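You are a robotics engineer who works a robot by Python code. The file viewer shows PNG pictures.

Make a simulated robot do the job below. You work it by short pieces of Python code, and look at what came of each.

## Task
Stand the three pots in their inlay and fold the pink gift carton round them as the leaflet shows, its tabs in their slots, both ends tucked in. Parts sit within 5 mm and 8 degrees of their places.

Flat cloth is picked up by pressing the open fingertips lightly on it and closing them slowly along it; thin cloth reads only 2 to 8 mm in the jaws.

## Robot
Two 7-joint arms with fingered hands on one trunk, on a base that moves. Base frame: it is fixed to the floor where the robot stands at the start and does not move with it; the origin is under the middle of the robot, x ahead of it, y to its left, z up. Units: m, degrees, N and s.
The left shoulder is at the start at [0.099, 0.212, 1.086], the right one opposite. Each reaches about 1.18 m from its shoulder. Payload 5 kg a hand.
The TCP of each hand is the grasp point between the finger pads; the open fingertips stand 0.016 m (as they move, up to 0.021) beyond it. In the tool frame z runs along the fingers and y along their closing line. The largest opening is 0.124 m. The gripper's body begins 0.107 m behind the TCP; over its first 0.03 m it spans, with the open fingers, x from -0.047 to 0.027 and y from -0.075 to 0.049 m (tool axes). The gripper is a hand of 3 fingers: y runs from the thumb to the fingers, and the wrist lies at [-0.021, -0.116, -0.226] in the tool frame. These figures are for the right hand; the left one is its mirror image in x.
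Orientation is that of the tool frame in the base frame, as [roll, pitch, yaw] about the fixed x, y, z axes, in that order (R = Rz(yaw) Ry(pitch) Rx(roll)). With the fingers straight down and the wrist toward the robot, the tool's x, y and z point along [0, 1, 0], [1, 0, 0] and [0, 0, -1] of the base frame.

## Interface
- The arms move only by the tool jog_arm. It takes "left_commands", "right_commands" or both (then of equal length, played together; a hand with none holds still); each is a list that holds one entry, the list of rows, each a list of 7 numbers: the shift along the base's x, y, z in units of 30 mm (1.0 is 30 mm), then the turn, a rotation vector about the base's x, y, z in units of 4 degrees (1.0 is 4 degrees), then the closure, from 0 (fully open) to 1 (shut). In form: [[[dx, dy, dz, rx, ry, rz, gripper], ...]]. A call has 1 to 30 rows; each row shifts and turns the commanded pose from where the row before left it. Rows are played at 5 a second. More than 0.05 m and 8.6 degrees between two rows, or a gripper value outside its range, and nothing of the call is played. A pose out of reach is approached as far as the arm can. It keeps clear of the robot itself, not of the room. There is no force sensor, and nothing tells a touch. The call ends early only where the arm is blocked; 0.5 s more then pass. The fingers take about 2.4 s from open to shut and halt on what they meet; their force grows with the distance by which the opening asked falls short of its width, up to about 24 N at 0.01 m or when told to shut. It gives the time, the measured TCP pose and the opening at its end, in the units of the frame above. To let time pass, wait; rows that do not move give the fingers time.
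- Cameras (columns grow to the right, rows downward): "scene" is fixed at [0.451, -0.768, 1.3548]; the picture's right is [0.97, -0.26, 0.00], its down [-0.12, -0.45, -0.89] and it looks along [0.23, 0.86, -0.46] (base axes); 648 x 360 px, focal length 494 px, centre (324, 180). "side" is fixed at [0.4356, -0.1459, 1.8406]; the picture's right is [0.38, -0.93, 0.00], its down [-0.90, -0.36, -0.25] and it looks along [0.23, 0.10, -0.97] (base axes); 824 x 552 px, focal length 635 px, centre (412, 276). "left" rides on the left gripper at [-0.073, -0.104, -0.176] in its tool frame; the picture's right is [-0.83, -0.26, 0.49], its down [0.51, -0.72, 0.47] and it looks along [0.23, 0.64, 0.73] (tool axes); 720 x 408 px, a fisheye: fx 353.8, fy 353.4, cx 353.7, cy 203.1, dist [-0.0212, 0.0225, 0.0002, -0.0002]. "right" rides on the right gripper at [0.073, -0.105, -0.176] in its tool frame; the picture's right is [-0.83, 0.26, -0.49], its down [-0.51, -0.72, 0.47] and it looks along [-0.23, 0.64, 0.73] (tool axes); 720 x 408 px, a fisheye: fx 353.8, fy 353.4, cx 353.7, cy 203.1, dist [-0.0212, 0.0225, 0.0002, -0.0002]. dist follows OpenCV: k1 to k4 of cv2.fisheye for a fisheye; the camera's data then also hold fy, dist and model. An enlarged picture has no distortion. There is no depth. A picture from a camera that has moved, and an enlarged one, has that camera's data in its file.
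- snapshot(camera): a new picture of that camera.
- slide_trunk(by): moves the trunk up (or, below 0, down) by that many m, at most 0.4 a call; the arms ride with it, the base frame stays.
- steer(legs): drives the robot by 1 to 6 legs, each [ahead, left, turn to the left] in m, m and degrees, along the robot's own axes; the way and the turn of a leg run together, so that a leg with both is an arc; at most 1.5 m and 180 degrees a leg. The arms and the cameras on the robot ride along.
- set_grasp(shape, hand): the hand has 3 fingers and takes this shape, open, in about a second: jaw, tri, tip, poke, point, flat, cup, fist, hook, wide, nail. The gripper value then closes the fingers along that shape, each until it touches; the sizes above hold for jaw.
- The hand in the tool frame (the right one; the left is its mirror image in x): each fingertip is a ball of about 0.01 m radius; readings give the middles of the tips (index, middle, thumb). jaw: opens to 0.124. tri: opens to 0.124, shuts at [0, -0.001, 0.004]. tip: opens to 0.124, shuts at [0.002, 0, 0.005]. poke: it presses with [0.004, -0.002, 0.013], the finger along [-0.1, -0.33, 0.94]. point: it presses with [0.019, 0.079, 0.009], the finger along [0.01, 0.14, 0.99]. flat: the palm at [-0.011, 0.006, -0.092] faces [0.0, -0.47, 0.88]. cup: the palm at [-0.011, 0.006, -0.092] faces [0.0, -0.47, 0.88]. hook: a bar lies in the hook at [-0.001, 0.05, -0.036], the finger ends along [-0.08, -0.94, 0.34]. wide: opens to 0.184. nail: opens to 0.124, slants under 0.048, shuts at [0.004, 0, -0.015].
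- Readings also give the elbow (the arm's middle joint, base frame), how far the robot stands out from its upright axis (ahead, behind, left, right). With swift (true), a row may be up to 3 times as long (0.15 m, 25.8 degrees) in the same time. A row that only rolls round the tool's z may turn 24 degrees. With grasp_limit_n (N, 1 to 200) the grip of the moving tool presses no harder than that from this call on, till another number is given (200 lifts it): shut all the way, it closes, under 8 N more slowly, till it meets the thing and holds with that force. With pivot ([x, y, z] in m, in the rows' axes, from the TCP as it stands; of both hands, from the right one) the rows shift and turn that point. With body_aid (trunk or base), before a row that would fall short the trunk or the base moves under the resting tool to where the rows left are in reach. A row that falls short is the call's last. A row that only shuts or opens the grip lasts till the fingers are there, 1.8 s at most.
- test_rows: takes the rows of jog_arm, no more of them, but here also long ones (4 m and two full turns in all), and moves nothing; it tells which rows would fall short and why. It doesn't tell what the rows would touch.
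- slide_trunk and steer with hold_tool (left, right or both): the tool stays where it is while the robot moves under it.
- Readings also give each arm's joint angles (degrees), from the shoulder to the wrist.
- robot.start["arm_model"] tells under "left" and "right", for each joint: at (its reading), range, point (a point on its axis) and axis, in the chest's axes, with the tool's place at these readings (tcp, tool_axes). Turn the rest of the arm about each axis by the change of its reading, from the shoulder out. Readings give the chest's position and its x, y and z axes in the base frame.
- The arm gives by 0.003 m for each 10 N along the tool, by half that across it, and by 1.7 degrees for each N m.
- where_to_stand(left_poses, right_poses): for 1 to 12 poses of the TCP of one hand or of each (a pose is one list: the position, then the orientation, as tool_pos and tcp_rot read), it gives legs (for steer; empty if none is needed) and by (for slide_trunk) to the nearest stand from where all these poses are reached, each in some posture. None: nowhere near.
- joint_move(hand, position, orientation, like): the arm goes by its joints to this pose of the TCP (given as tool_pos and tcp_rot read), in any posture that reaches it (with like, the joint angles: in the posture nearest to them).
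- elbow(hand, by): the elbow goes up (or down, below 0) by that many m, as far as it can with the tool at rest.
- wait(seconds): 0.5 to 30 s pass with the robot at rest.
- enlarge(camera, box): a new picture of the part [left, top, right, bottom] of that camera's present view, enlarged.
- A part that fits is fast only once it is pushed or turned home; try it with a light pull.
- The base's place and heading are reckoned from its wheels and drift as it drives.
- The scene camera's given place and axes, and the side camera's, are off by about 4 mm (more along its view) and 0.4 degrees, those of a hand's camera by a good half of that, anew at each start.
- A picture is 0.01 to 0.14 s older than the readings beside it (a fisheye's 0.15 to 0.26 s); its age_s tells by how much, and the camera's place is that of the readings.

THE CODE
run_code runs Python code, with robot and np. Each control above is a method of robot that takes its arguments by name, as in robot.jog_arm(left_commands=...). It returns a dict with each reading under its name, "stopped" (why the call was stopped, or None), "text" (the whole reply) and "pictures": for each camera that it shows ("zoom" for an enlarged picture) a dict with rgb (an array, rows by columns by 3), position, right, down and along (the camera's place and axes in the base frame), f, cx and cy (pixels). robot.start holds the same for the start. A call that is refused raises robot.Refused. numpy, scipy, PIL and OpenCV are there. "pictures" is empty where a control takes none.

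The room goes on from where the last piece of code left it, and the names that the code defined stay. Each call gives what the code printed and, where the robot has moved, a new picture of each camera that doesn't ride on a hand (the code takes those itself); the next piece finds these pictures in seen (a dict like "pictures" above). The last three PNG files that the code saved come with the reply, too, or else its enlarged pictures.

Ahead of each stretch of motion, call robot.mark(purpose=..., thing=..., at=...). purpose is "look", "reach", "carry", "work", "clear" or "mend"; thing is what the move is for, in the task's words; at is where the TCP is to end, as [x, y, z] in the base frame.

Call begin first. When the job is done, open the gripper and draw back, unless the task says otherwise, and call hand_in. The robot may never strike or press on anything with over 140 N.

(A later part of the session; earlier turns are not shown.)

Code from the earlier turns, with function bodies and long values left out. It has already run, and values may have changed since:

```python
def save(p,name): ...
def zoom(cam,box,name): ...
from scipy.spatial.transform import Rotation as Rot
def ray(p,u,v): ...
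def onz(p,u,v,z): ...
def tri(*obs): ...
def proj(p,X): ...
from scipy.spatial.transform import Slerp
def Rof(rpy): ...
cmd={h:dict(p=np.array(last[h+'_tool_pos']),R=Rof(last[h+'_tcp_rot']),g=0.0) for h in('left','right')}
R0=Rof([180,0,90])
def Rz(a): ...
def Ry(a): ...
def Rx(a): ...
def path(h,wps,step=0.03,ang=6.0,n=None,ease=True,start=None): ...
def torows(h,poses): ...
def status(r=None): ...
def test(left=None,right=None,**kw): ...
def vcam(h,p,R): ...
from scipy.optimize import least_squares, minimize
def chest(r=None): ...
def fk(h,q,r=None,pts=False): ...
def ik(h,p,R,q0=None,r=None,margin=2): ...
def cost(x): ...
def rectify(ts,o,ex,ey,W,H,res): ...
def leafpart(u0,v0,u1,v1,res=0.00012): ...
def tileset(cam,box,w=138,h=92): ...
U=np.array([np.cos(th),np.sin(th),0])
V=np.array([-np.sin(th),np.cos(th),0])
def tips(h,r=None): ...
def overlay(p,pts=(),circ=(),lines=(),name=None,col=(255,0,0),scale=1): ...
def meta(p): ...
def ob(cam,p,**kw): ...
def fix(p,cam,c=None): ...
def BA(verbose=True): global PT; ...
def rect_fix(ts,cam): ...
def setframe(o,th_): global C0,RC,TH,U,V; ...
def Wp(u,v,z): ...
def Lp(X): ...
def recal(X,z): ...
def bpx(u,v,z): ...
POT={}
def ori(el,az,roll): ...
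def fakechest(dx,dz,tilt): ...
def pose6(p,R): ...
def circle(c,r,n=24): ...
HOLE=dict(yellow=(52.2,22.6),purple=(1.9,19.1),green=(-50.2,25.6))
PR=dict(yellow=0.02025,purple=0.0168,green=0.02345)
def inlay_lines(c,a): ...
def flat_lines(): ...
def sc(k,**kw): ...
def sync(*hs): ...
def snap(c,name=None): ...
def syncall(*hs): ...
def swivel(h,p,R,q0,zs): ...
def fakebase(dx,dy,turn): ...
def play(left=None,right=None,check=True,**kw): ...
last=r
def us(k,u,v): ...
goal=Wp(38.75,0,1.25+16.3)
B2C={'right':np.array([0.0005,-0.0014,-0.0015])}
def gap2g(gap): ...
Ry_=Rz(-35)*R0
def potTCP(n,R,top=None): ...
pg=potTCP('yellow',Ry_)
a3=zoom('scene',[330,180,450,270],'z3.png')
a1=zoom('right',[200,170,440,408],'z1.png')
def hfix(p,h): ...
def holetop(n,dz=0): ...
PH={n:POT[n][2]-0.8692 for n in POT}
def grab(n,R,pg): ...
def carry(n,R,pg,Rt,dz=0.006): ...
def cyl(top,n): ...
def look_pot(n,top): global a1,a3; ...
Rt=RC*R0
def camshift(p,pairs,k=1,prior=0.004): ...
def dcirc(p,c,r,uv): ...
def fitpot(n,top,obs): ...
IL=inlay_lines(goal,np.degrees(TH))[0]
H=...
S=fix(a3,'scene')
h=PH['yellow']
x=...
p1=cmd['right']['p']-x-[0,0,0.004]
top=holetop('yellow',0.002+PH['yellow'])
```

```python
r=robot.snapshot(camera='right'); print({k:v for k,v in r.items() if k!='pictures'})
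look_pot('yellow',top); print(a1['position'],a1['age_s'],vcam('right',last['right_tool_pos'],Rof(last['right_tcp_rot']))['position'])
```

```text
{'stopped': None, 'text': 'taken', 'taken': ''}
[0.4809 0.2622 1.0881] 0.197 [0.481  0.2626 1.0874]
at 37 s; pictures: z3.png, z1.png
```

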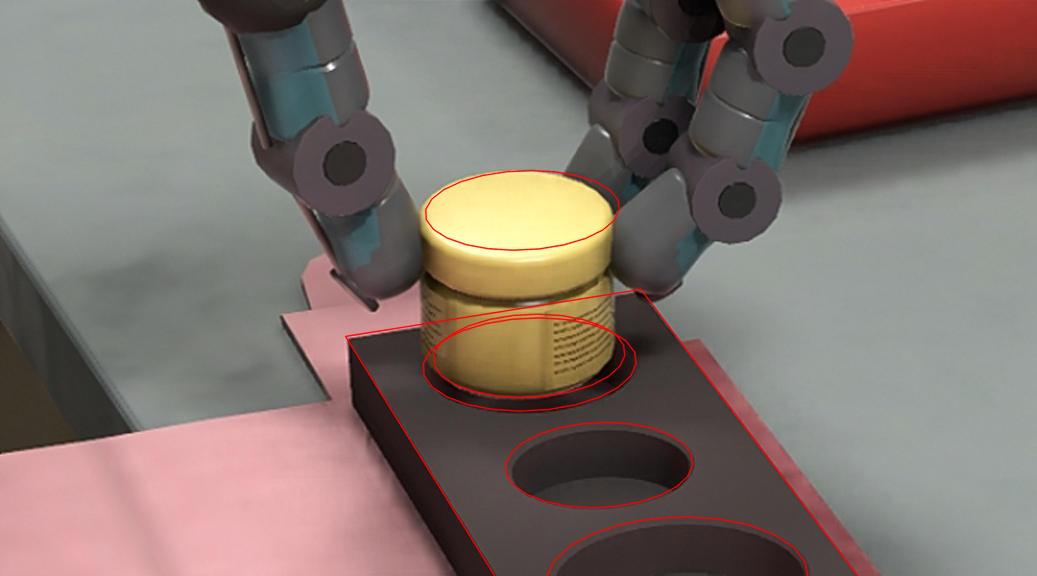

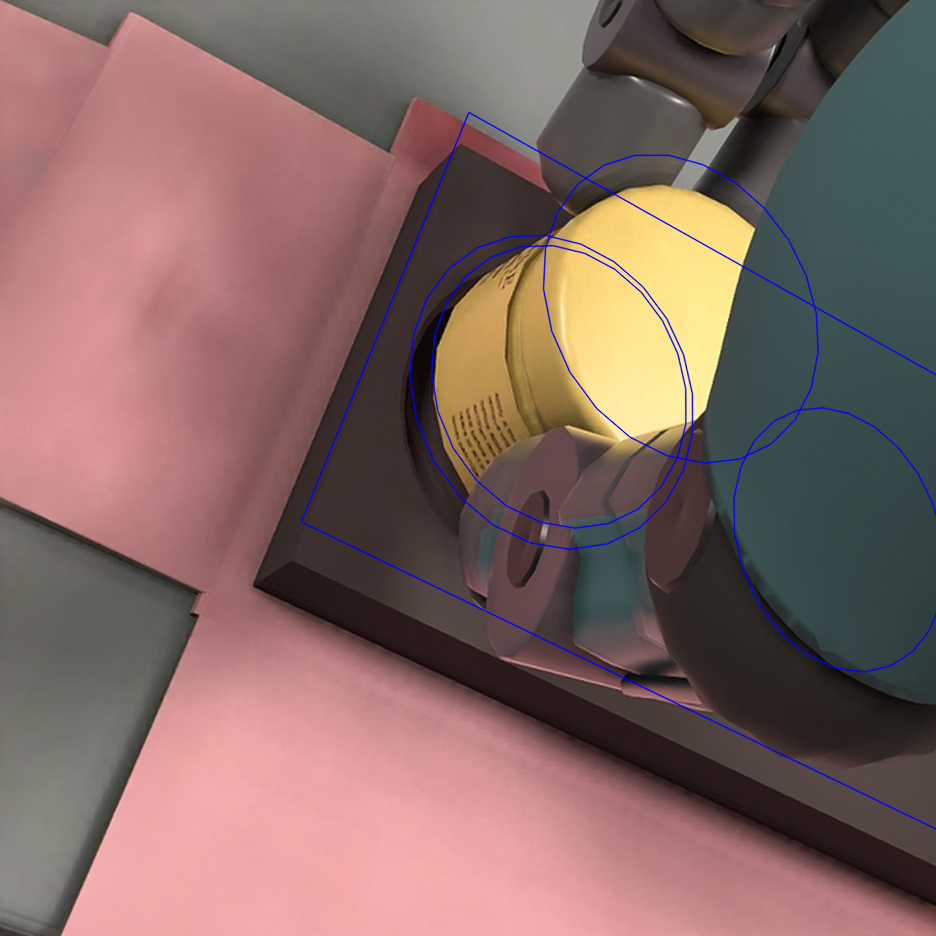

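```python
def still(s,k=1): return list(s)+[s[-1]]*k
p2=cmd['right']['p']+U*0.0014
play(right=still([(p2-[0,0,0.001],Rt,cmd['right']['g']),(p2-[0,0,0.006],Rt,cmd['right']['g']),(p2-[0,0,0.011],Rt,cmd['right']['g']),(p2-[0,0,0.014],Rt,cmd['right']['g'])]))
top=holetop('yellow',-0.012+PH['yellow']); look_pot('yellow',top)
```

```text
left [0.4054, 0.6268, 0.975] [-179.9, 50.1, 103.4] gap 0.1236 err mm [-0.3 -0.1 -0.5] deg [0. 0. 0.] q [97.0, 106.6, -103.8, 130.2, 133.1, -12.0, -2.0]
right [0.5962, 0.2032, 0.8984] [179.8, -0.3, 96.4] gap 0.032 err mm [ 0.1 -0.3  2.3] deg [ 0.3 -0.2 -0.1] q [-54.4, 141.7, 52.8, 128.2, 37.8, -66.9, 108.6]
t 38.2 stopped None
at 38 s; pictures: scene, side, z3.png, z1.png
```

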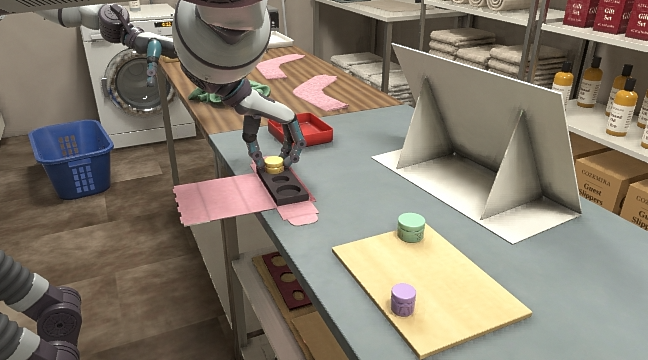

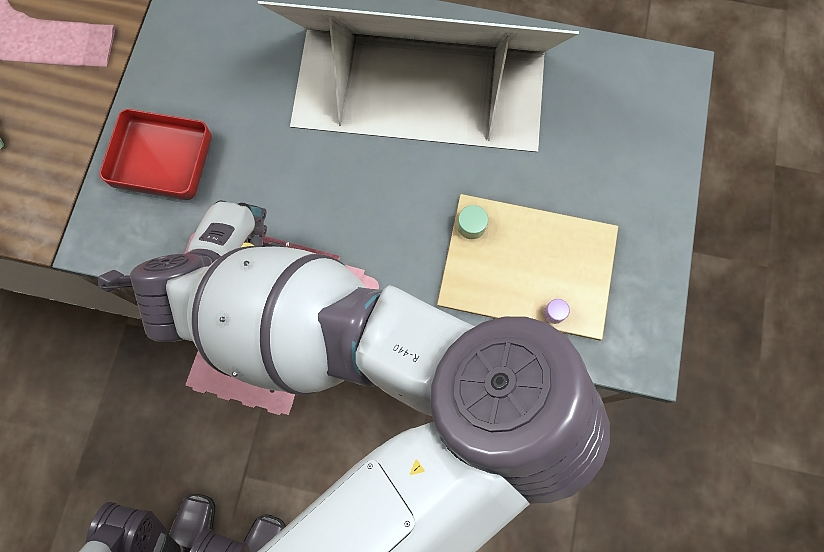

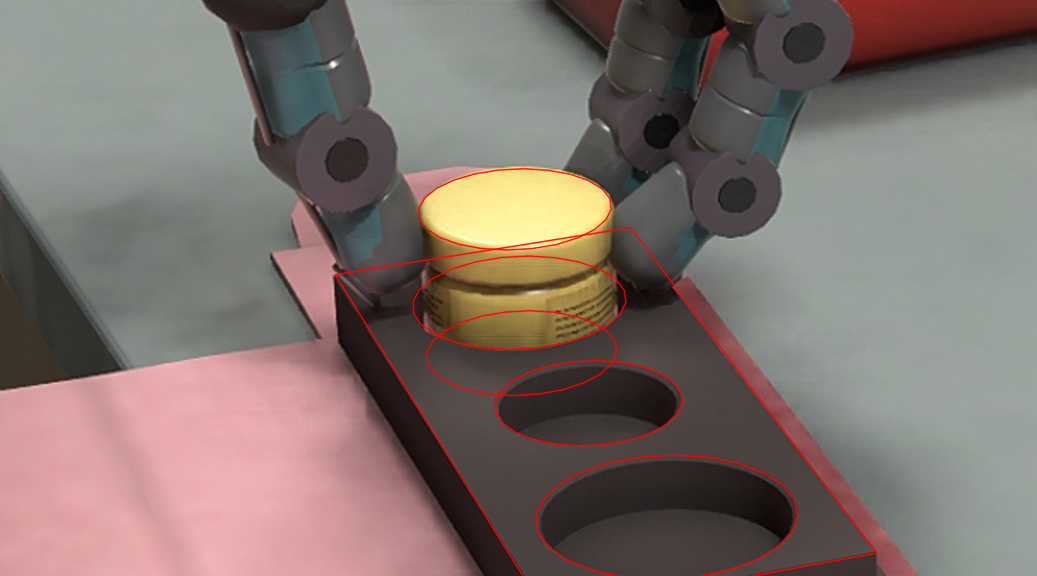

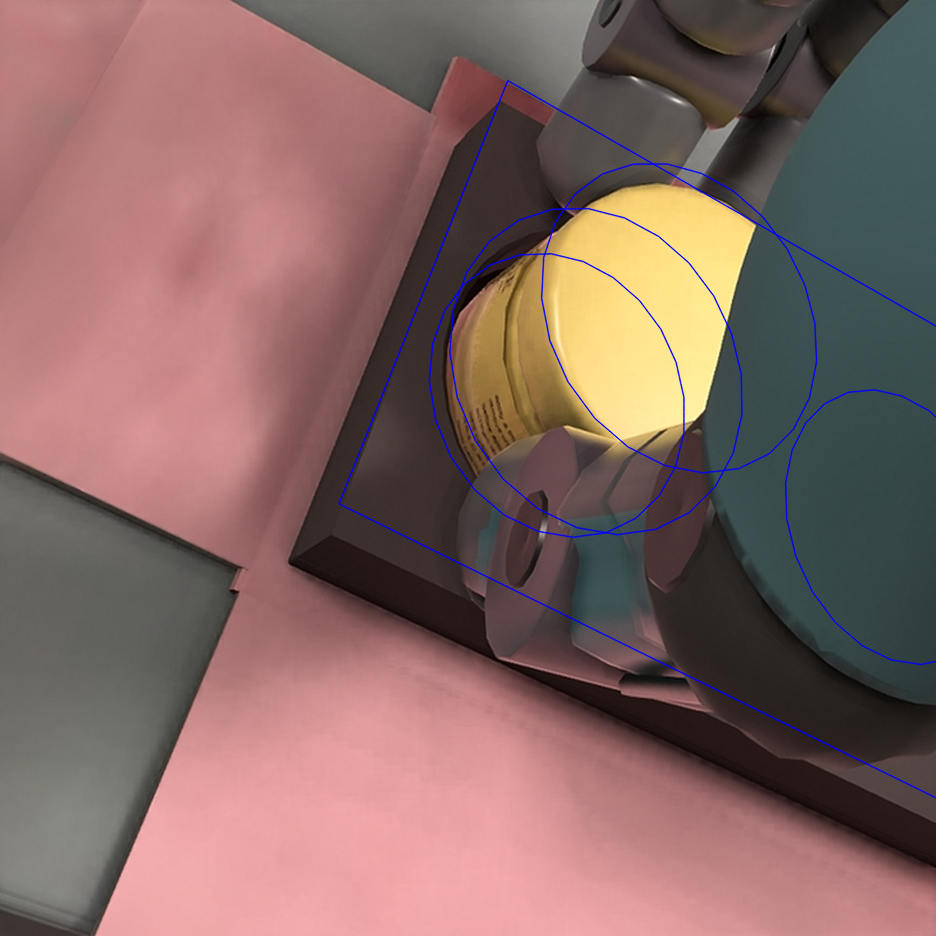

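```python
PLACE=cmd['right']['p']-holetop('yellow'); print(Lp(C0+PLACE))
def release_and_reach(n,R,gopen,gpre):
    p=cmd['right']['p'].copy(); Rc=cmd['right']['R']
    robot.mark(purpose='clear',thing='pot in the inlay',at=[float(x) for x in p+[0,0,0.035]])
    play(right=[(p+[0,0,0.001],Rc,gopen)],quiet=True)
    pg=potTCP(n,R)-R.apply([0,0.0015,0]); pre=pg+[0,0,0.03]; d=pre-p; d[2]=0; d/=np.linalg.norm(d); Rm=Slerp([0,1],Rot.concatenate([Rc,R]))
    s=path('right',[(p+[0,0,0.032],Rc,gopen),(np.r_[(p+d*0.05)[:2],0.95],Rm(0.15),gpre),(np.r_[(pre-d*0.04)[:2],0.95],Rm(0.9),gpre),(pre,R,gpre),(pg,R,gpre)],step=0.032)
    robot.mark(purpose='reach',thing=n+' pot',at=[float(x) for x in pg])
    play(right=s); return pg
def carry(n,R,pg,Rt,dz=0.004):
    top=holetop(n,dz+PH[n]); hv=holetop(n)+PLACE+[0,0,PH[n]-PH['yellow']+0.012+dz+0.0005]; Rm=Slerp([0,1],Rot.concatenate([R,Rt])); d=hv-pg; d[2]=0; d/=np.linalg.norm(d); zt=0.96
    s=path('right',[(pg+[0,0,0.03],R),(np.r_[(pg+d*0.04)[:2],zt],Rm(0.1)),(np.r_[(hv-d*0.035)[:2],zt],Rm(0.9)),(hv+[0,0,0.02],Rt),(hv,Rt)],step=0.03)
    robot.mark(purpose='carry',thing=n+' pot',at=[float(x) for x in hv-[0,0,dz+0.012]])
    play(right=still(s)); return top,hv
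pg=release_and_reach('purple',Rt,gap2g(0.054),gap2g(0.058))
play(right=[(pg,Rt,gap2g(2*PR['purple']-0.016))],grasp_limit_n=7); print(last['right_fingertips'])
a3=zoom('scene',[350,255,460,330],'z3.png'); overlay(fix(a3,'scene'),lines=[circle(POT[n],PR[n]) for n in POT],circ=[(t,0.01) for t in tips('right')],name='z3.png',scale=1.5)
```

```text
[-1.3881  3.8131 16.8095]
left [0.4058, 0.6263, 0.9752] [-179.9, 50.1, 103.4] gap 0.1236 err mm [ 0.1 -0.6 -0.3] deg [0. 0. 0.] q [97.0, 106.5, -103.9, 130.1, 133.1, -12.0, -2.1]
right [0.696, -0.2761, 0.9018] [179.9, 0.0, 96.5] gap 0.0537 err mm [-2.3 -3.1  0.3] deg [ 0.  -0.1 -0. ] q [-30.2, 96.1, 31.1, 104.0, 67.4, -33.4, 32.7]
t 43.4 stopped None
left [0.4058, 0.6266, 0.9751] [-179.9, 50.1, 103.4] gap 0.1236 err mm [ 0.1 -0.3 -0.4] deg [0. 0. 0.] q [97.0, 106.5, -104.0, 130.1, 133.1, -12.0, -2.1]
right [0.6961, -0.2758, 0.9019] [179.9, 0.1, 96.5] gap 0.0275 err mm [-2.2 -2.8  0.4] deg [-0.1 -0.1 -0. ] q [-30.2, 96.1, 31.1, 104.1, 67.3, -33.5, 32.7]
t 44.9 stopped None
[[0.0085, 0.0232, 0.0049], [-0.0157, 0.0232, 0.0037], [0.0001, -0.0238, 0.0033]]
at 45 s; pictures: scene, side, z3.png
```

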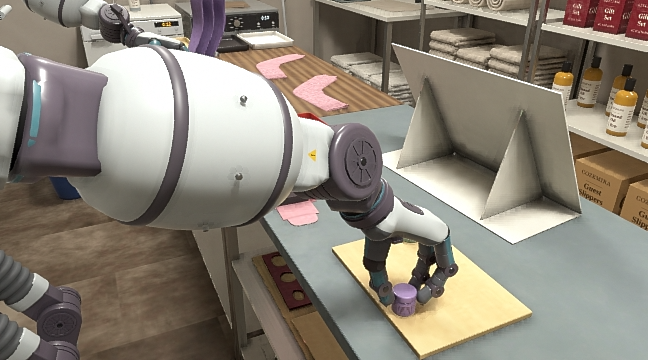

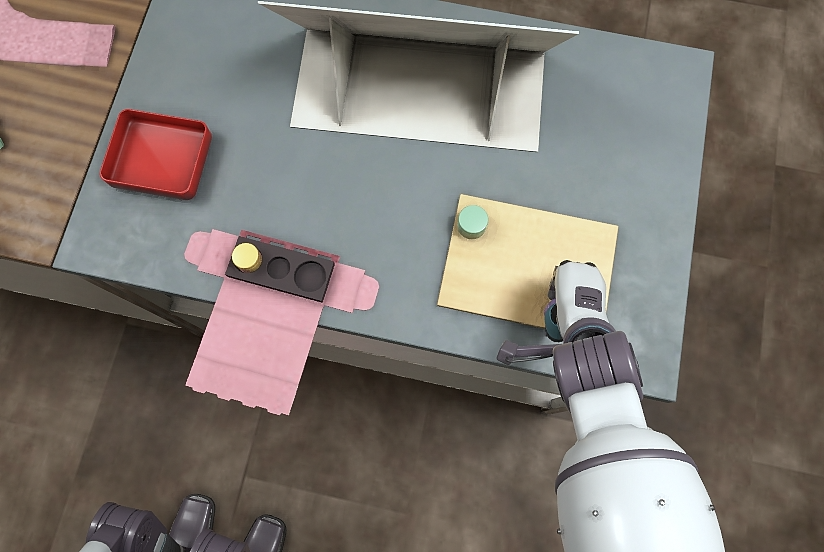

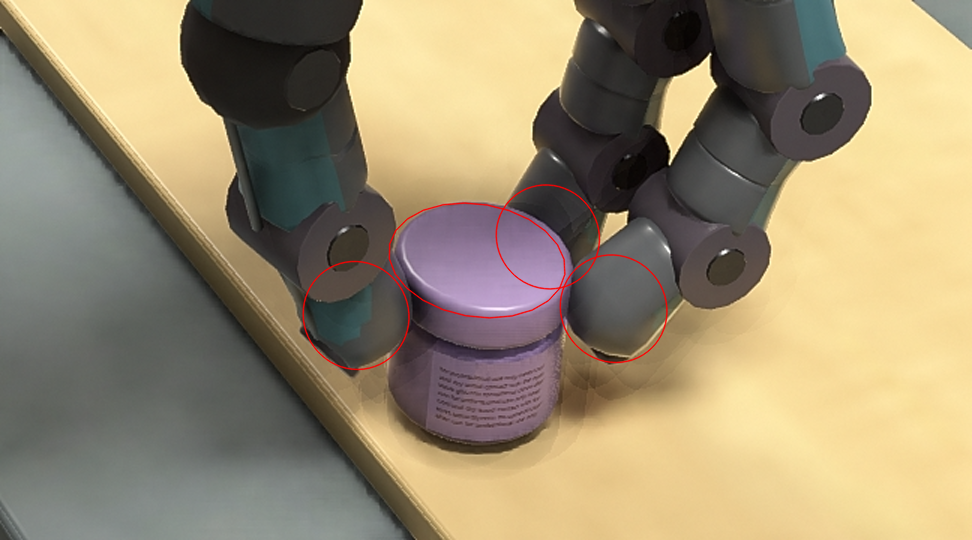

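```python
top,hv=carry('purple',Rt,pg,Rt); look_pot('purple',top)
```

```text
left [0.4057, 0.6269, 0.975] [-179.9, 50.1, 103.4] gap 0.1236 err mm [ 0.   0.  -0.5] deg [0. 0. 0.] q [98.2, 106.1, -105.9, 129.7, 132.3, -11.9, -1.8]
right [0.6019, 0.154, 0.9145] [179.9, 0.1, 96.6] gap 0.0251 err mm [0.1 0.5 0.9] deg [-0.1 -0.1  0.1] q [-52.5, 135.1, 50.6, 129.6, 37.5, -64.0, 103.9]
t 49.3 stopped None
at 49 s; pictures: scene, side, z3.png, z1.png
```

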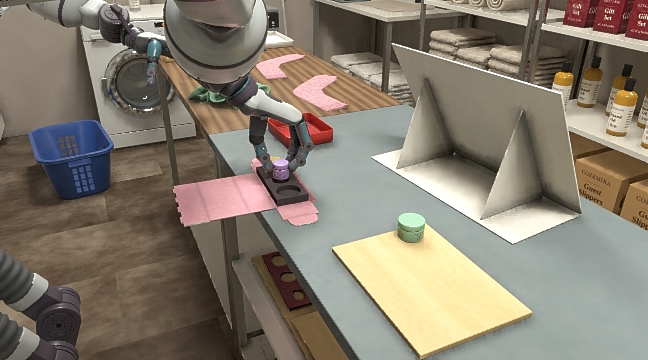

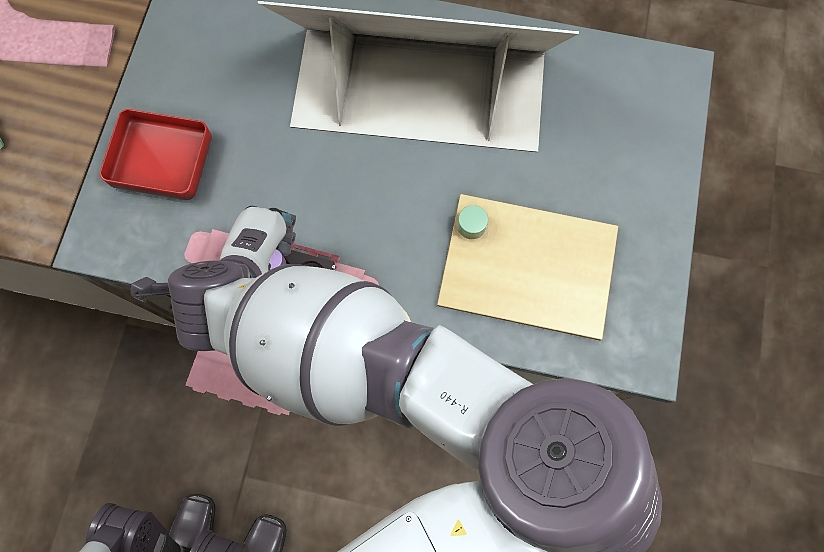

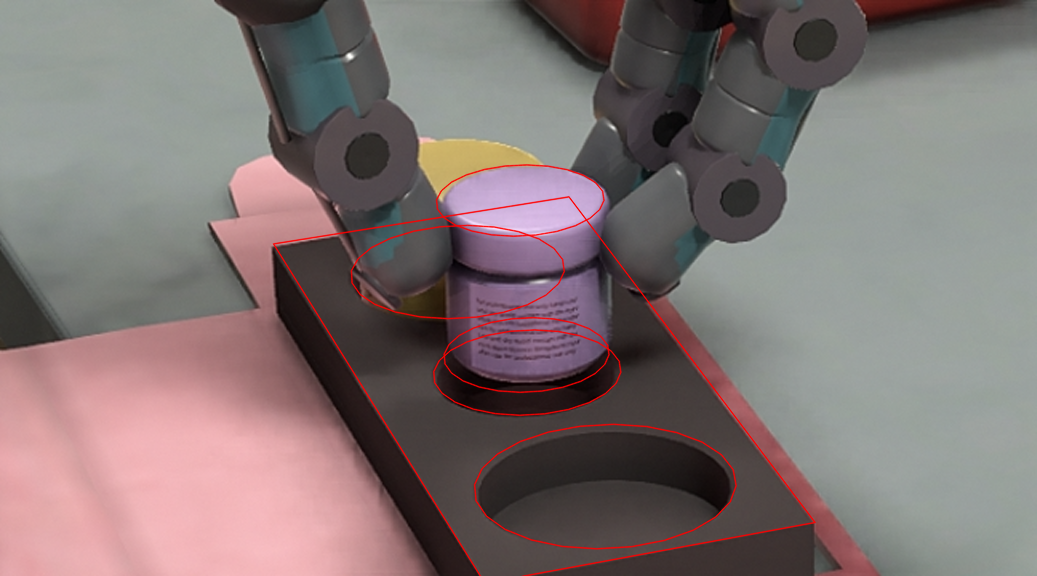

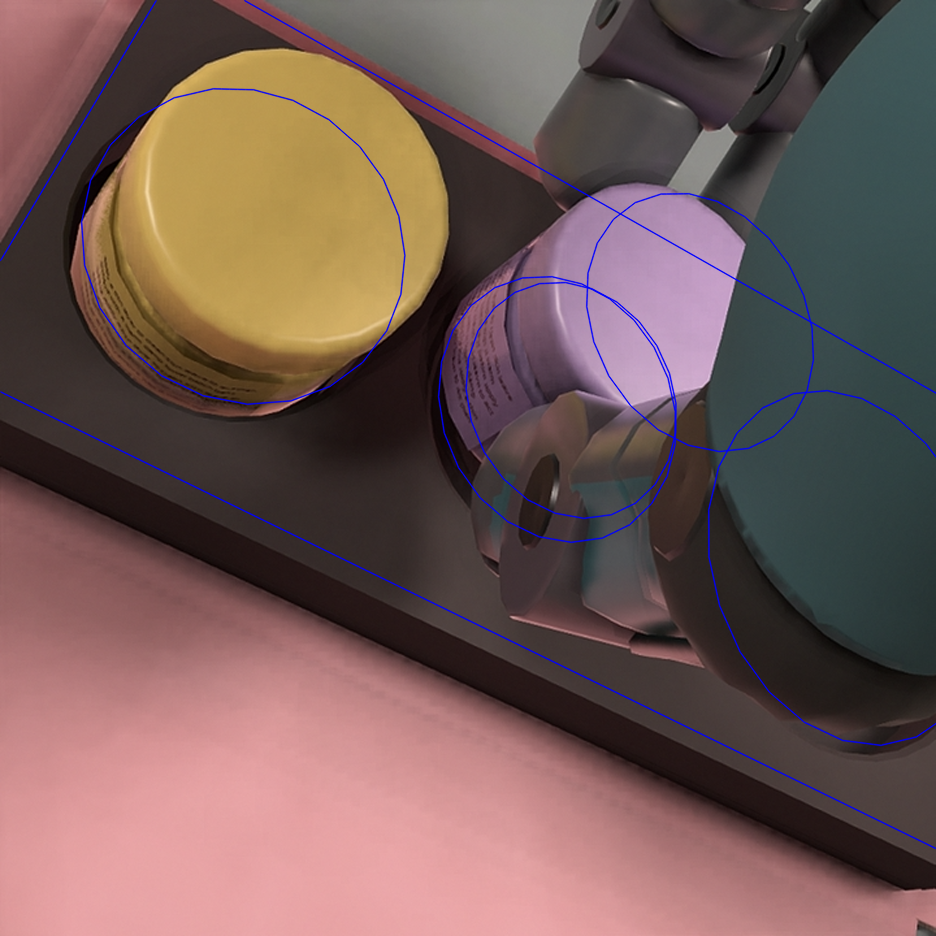

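```python
def camshift2(p,obs,k,prior=0.004):
    "obs: (polyline in the world, pixels on it)"
    def mk(x): q=dict(p); q['position']=p['position']+x; return q
    def dl(q,L,uv):
        P=proj(q,L); a,b=P[:-1],P[1:]; t=np.clip(((uv-a)*(b-a)).sum(1)/((b-a)**2).sum(1),0,1); d=np.linalg.norm(a+t[:,None]*(b-a)-uv,axis=1); i=d.argmin(); e=b[i]-a[i]; w=uv-a[i]
        return d[i]*np.sign(e[0]*w[1]-e[1]*w[0])
    def f(x): q=mk(x); return np.r_[[dl(q,L,np.array(us(k,*uv))) for L,uvs in obs for uv in uvs],x/prior]
    s=least_squares(f,np.zeros(3),x_scale=1e-3); print('cam shift uvz',Lp(C0+s.x).round(1),'res',s.fun[:-3].round(1)); return mk(s.x)
ILs=inlay_lines(goal,np.degrees(TH)); IL=ILs[0]
H=camshift2(hfix(a1,'right'),[(IL[[0,1]],[(0,238),(135,0)]),(IL[[1,2]],[(265,28),(520,172)]),(IL[[3,0]],[(0,421),(400,617),(900,858)]),(ILs[1],[(66,240),(230,421),(85,330)]),(ILs[3],[(870,757)]),(ILs[2],[(433,400),(460,500)])],1.3)
S=fix(a3,'scene'); h=PH['purple']
x=fitpot('purple',top,[(S,1.6,0.001,0,[(442,200),(605,197),(530,166)]),(S,1.6,h-0.001,-0.0005,[(530,383),(609,335),(447,335)]),(H,1.3,0.001,0,[(645,184),(595,197),(720,215)]),(H,1.3,h-0.001,-0.0005,[(441,375),(455,425),(457,322)])])
```

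```text
cam shift uvz [ 3.8 -1.5 -2.6] res [ 0.4 -5.5  1.2  1.1 -1.1 -2.8 -2.1 -3.1  1.   0.4 -6.2 -3.8 -0.8]
pot offset uvz [ 1.7  3.4 -0.6] res [-1.3 -1.3 -1.4  1.7  0.7  3.5  0.7  1.3 -1.   1.  -2.3 -1.3]
at 49 s; pictures: none, as the robot has not moved
```

```python
g=cmd['right']['g']; p2=cmd['right']['p']-U*0.0013-V*0.003
play(right=still([(p2-[0,0,0.0005],Rt,g),(p2-[0,0,0.003],Rt,g),(p2-[0,0,0.008],Rt,g),(p2-[0,0,0.013],Rt,g),(p2-[0,0,0.0155],Rt,g)]))
top=holetop('purple',-0.012+PH['purple']); look_pot('purple',top)
```

```text
left [0.4058, 0.6266, 0.9751] [-179.9, 50.1, 103.4] gap 0.1236 err mm [ 0.1 -0.3 -0.4] deg [0. 0. 0.] q [98.2, 106.1, -105.9, 129.7, 132.3, -11.9, -1.7]
right [0.6012, 0.1494, 0.8995] [179.9, 0.1, 96.5] gap 0.0251 err mm [ 0.3 -1.   1.4] deg [-0.1 -0.1 -0. ] q [-53.8, 134.9, 49.9, 129.2, 35.5, -63.6, 104.6]
t 50.6 stopped None
at 51 s; pictures: scene, side, z3.png, z1.png
```

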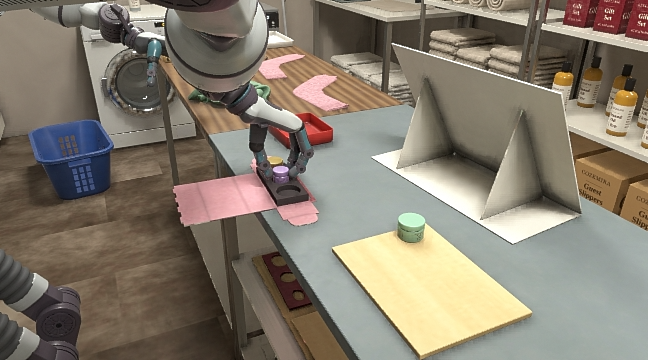

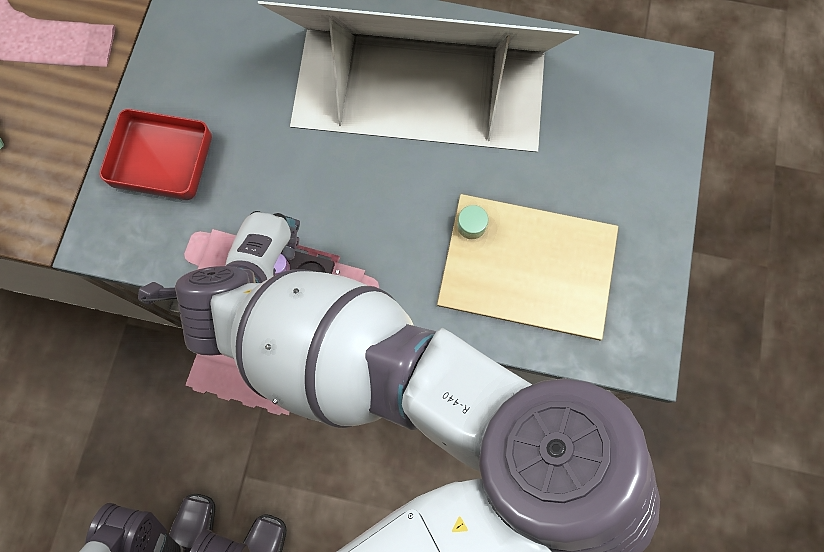

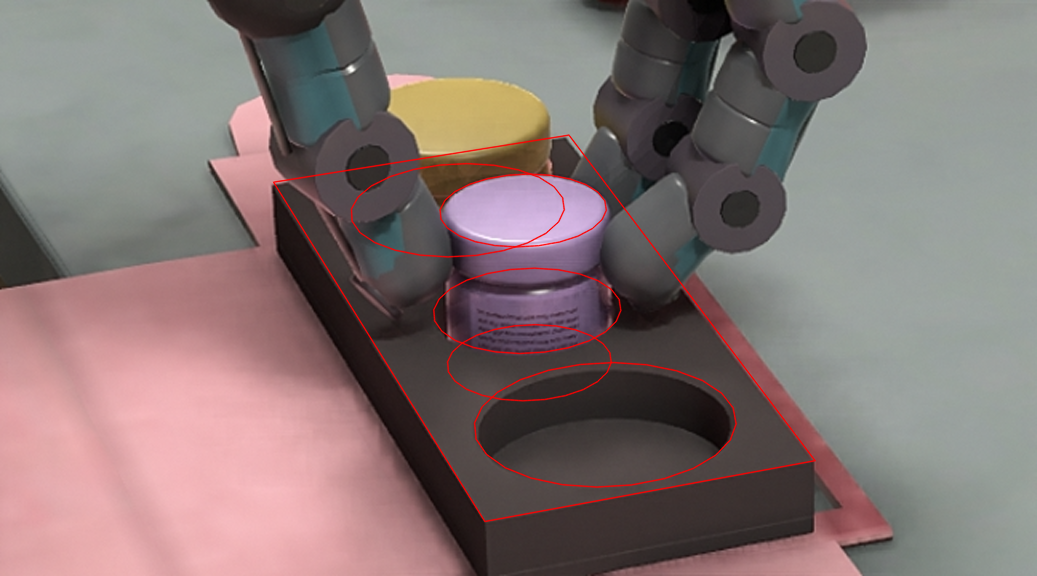

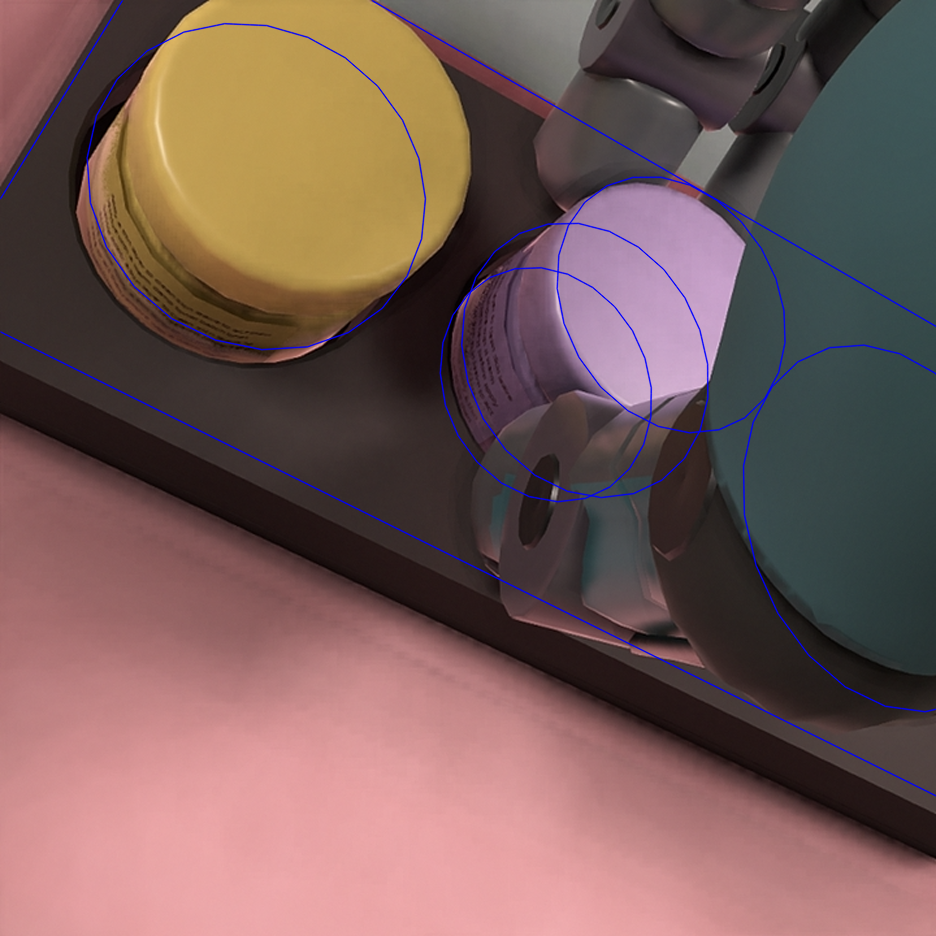

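```python
PLACE=PLACE-U*0.0008-V*0.0015+[0,0,0.0008]
pg=release_and_reach('green',Rt,gap2g(0.048),gap2g(0.070))
play(right=[(pg,Rt,gap2g(2*PR['green']-0.016))],grasp_limit_n=7); print(last['right_fingertips'])
assert 0.035<last['right_finger_gap']<0.05
top,hv=carry('green',Rt,pg,Rt); look_pot('green',top)
```

```text
left [0.4058, 0.6265, 0.9752] [-179.9, 50.1, 103.4] gap 0.1236 err mm [ 0.1 -0.4 -0.3] deg [0. 0. 0.] q [98.2, 106.0, -106.3, 129.6, 132.4, -11.8, -1.9]
right [0.7839, -0.1045, 0.9024] [179.9, 0.1, 96.6] gap 0.0638 err mm [-0.7 -0.8  0.4] deg [-0.1 -0.1  0.1] q [-46.0, 119.8, 40.5, 101.2, 55.9, -32.9, 63.9]
t 54.8 stopped None
left [0.4059, 0.6265, 0.9751] [-179.9, 50.1, 103.4] gap 0.1236 err mm [ 0.2 -0.4 -0.4] deg [0. 0. 0.] q [98.3, 106.0, -106.3, 129.6, 132.4, -11.8, -2.0]
right [0.7828, -0.1032, 0.9026] [179.9, 0.1, 96.6] gap 0.0407 err mm [-1.8  0.5  0.6] deg [-0.1 -0.1  0.1] q [-46.0, 119.8, 40.6, 101.3, 55.7, -32.9, 64.1]
t 56.3 stopped None
[[0.0087, 0.0279, 0.0049], [-0.0158, 0.0299, 0.0057], [0.0004, -0.031, 0.0032]]
left [0.4059, 0.6269, 0.975] [-179.9, 50.1, 103.4] gap 0.1236 err mm [ 0.2  0.  -0.5] deg [0. 0. 0.] q [98.0, 106.6, -104.7, 130.1, 132.0, -12.2, -1.0]
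right [0.6065, 0.0996, 0.9138] [179.9, 0.1, 96.5] gap 0.0399 err mm [-0.6 -0.6 -1.1] deg [-0.1 -0.1 -0. ] q [-48.4, 127.9, 46.8, 130.8, 36.8, -60.1, 99.0]
t 59.5 stopped None
at 60 s; pictures: scene, side, z3.png, z1.png
```

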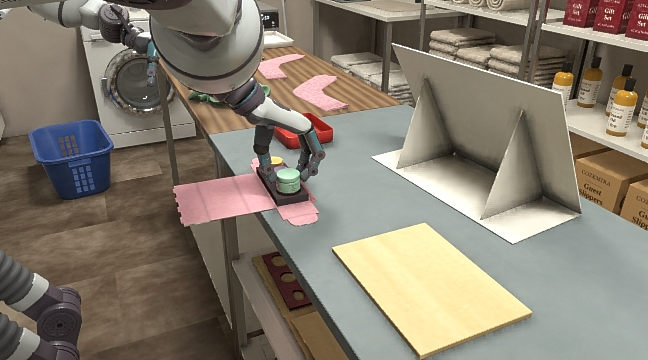

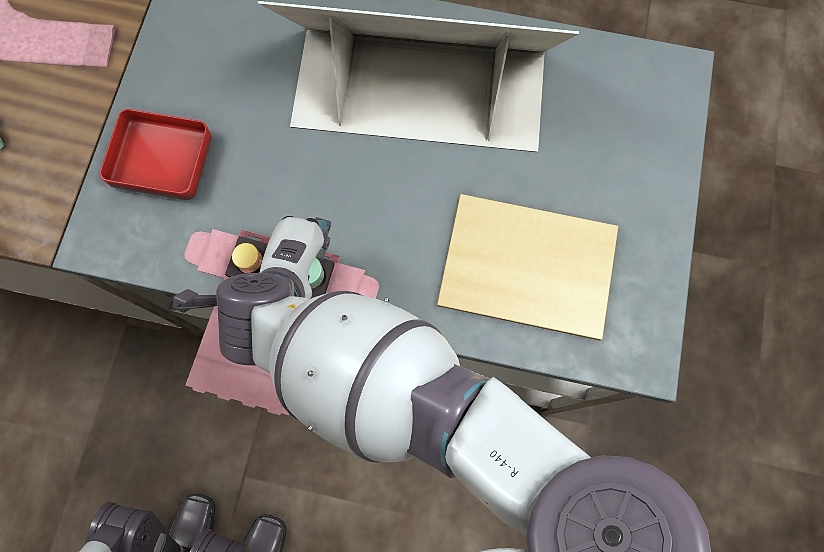

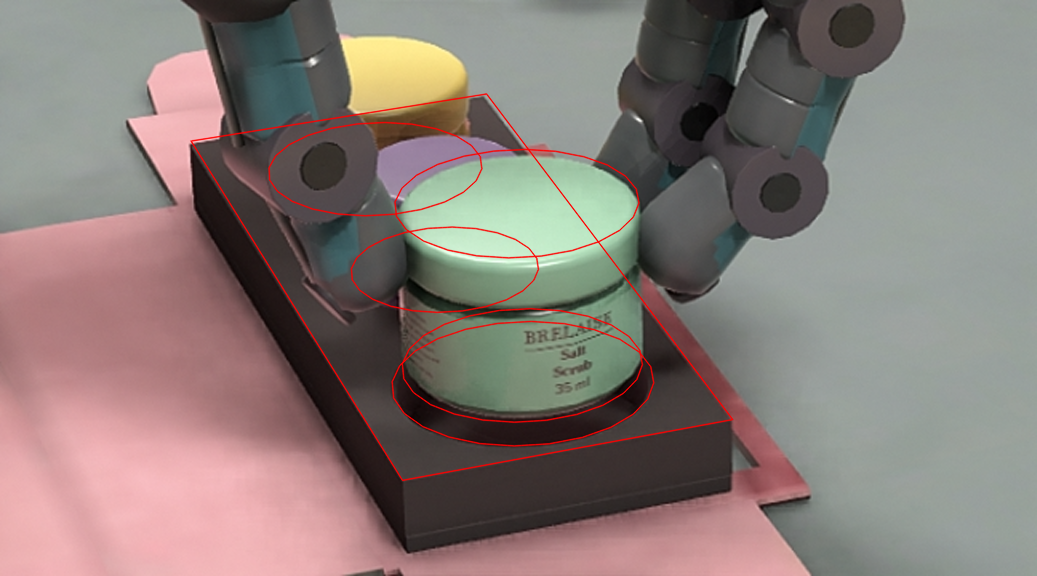

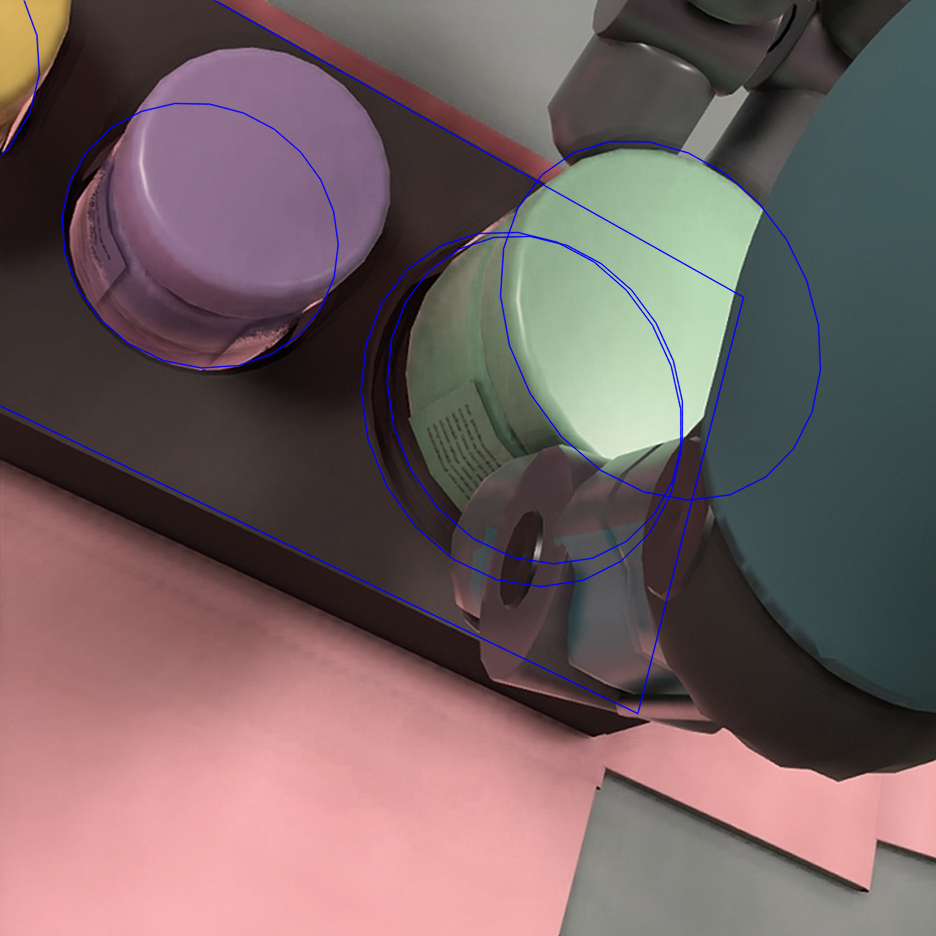

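```python
g=cmd['right']['g']; p2=cmd['right']['p']+V*0.0004
play(right=[(p2-[0,0,0.003],Rt,g),(p2-[0,0,0.008],Rt,g),(p2-[0,0,0.013],Rt,g),(p2-[0,0,0.0155],Rt,g)],quiet=True)
robot.mark(purpose='clear',thing='green pot',at=[float(x) for x in p2+[0,0,0.05]])
play(right=[(cmd['right']['p']+[0,0,0.0005],Rt,gap2g(0.066))])
top=holetop('green',-0.012+PH['green']); look_pot('green',top)
```

```text
left [0.4058, 0.6266, 0.9751] [-179.9, 50.1, 103.4] gap 0.1236 err mm [ 0.1 -0.3 -0.4] deg [0. 0. 0.] q [98.0, 106.6, -104.7, 130.1, 132.0, -12.2, -1.0]
right [0.6077, 0.1011, 0.9011] [179.9, 0.1, 96.6] gap 0.0602 err mm [0.6 0.5 1.2] deg [-0.1 -0.1  0.1] q [-50.0, 128.6, 46.7, 130.0, 35.1, -59.8, 100.1]
t 62.2 stopped None
at 62 s; pictures: scene, side, z3.png, z1.png
```

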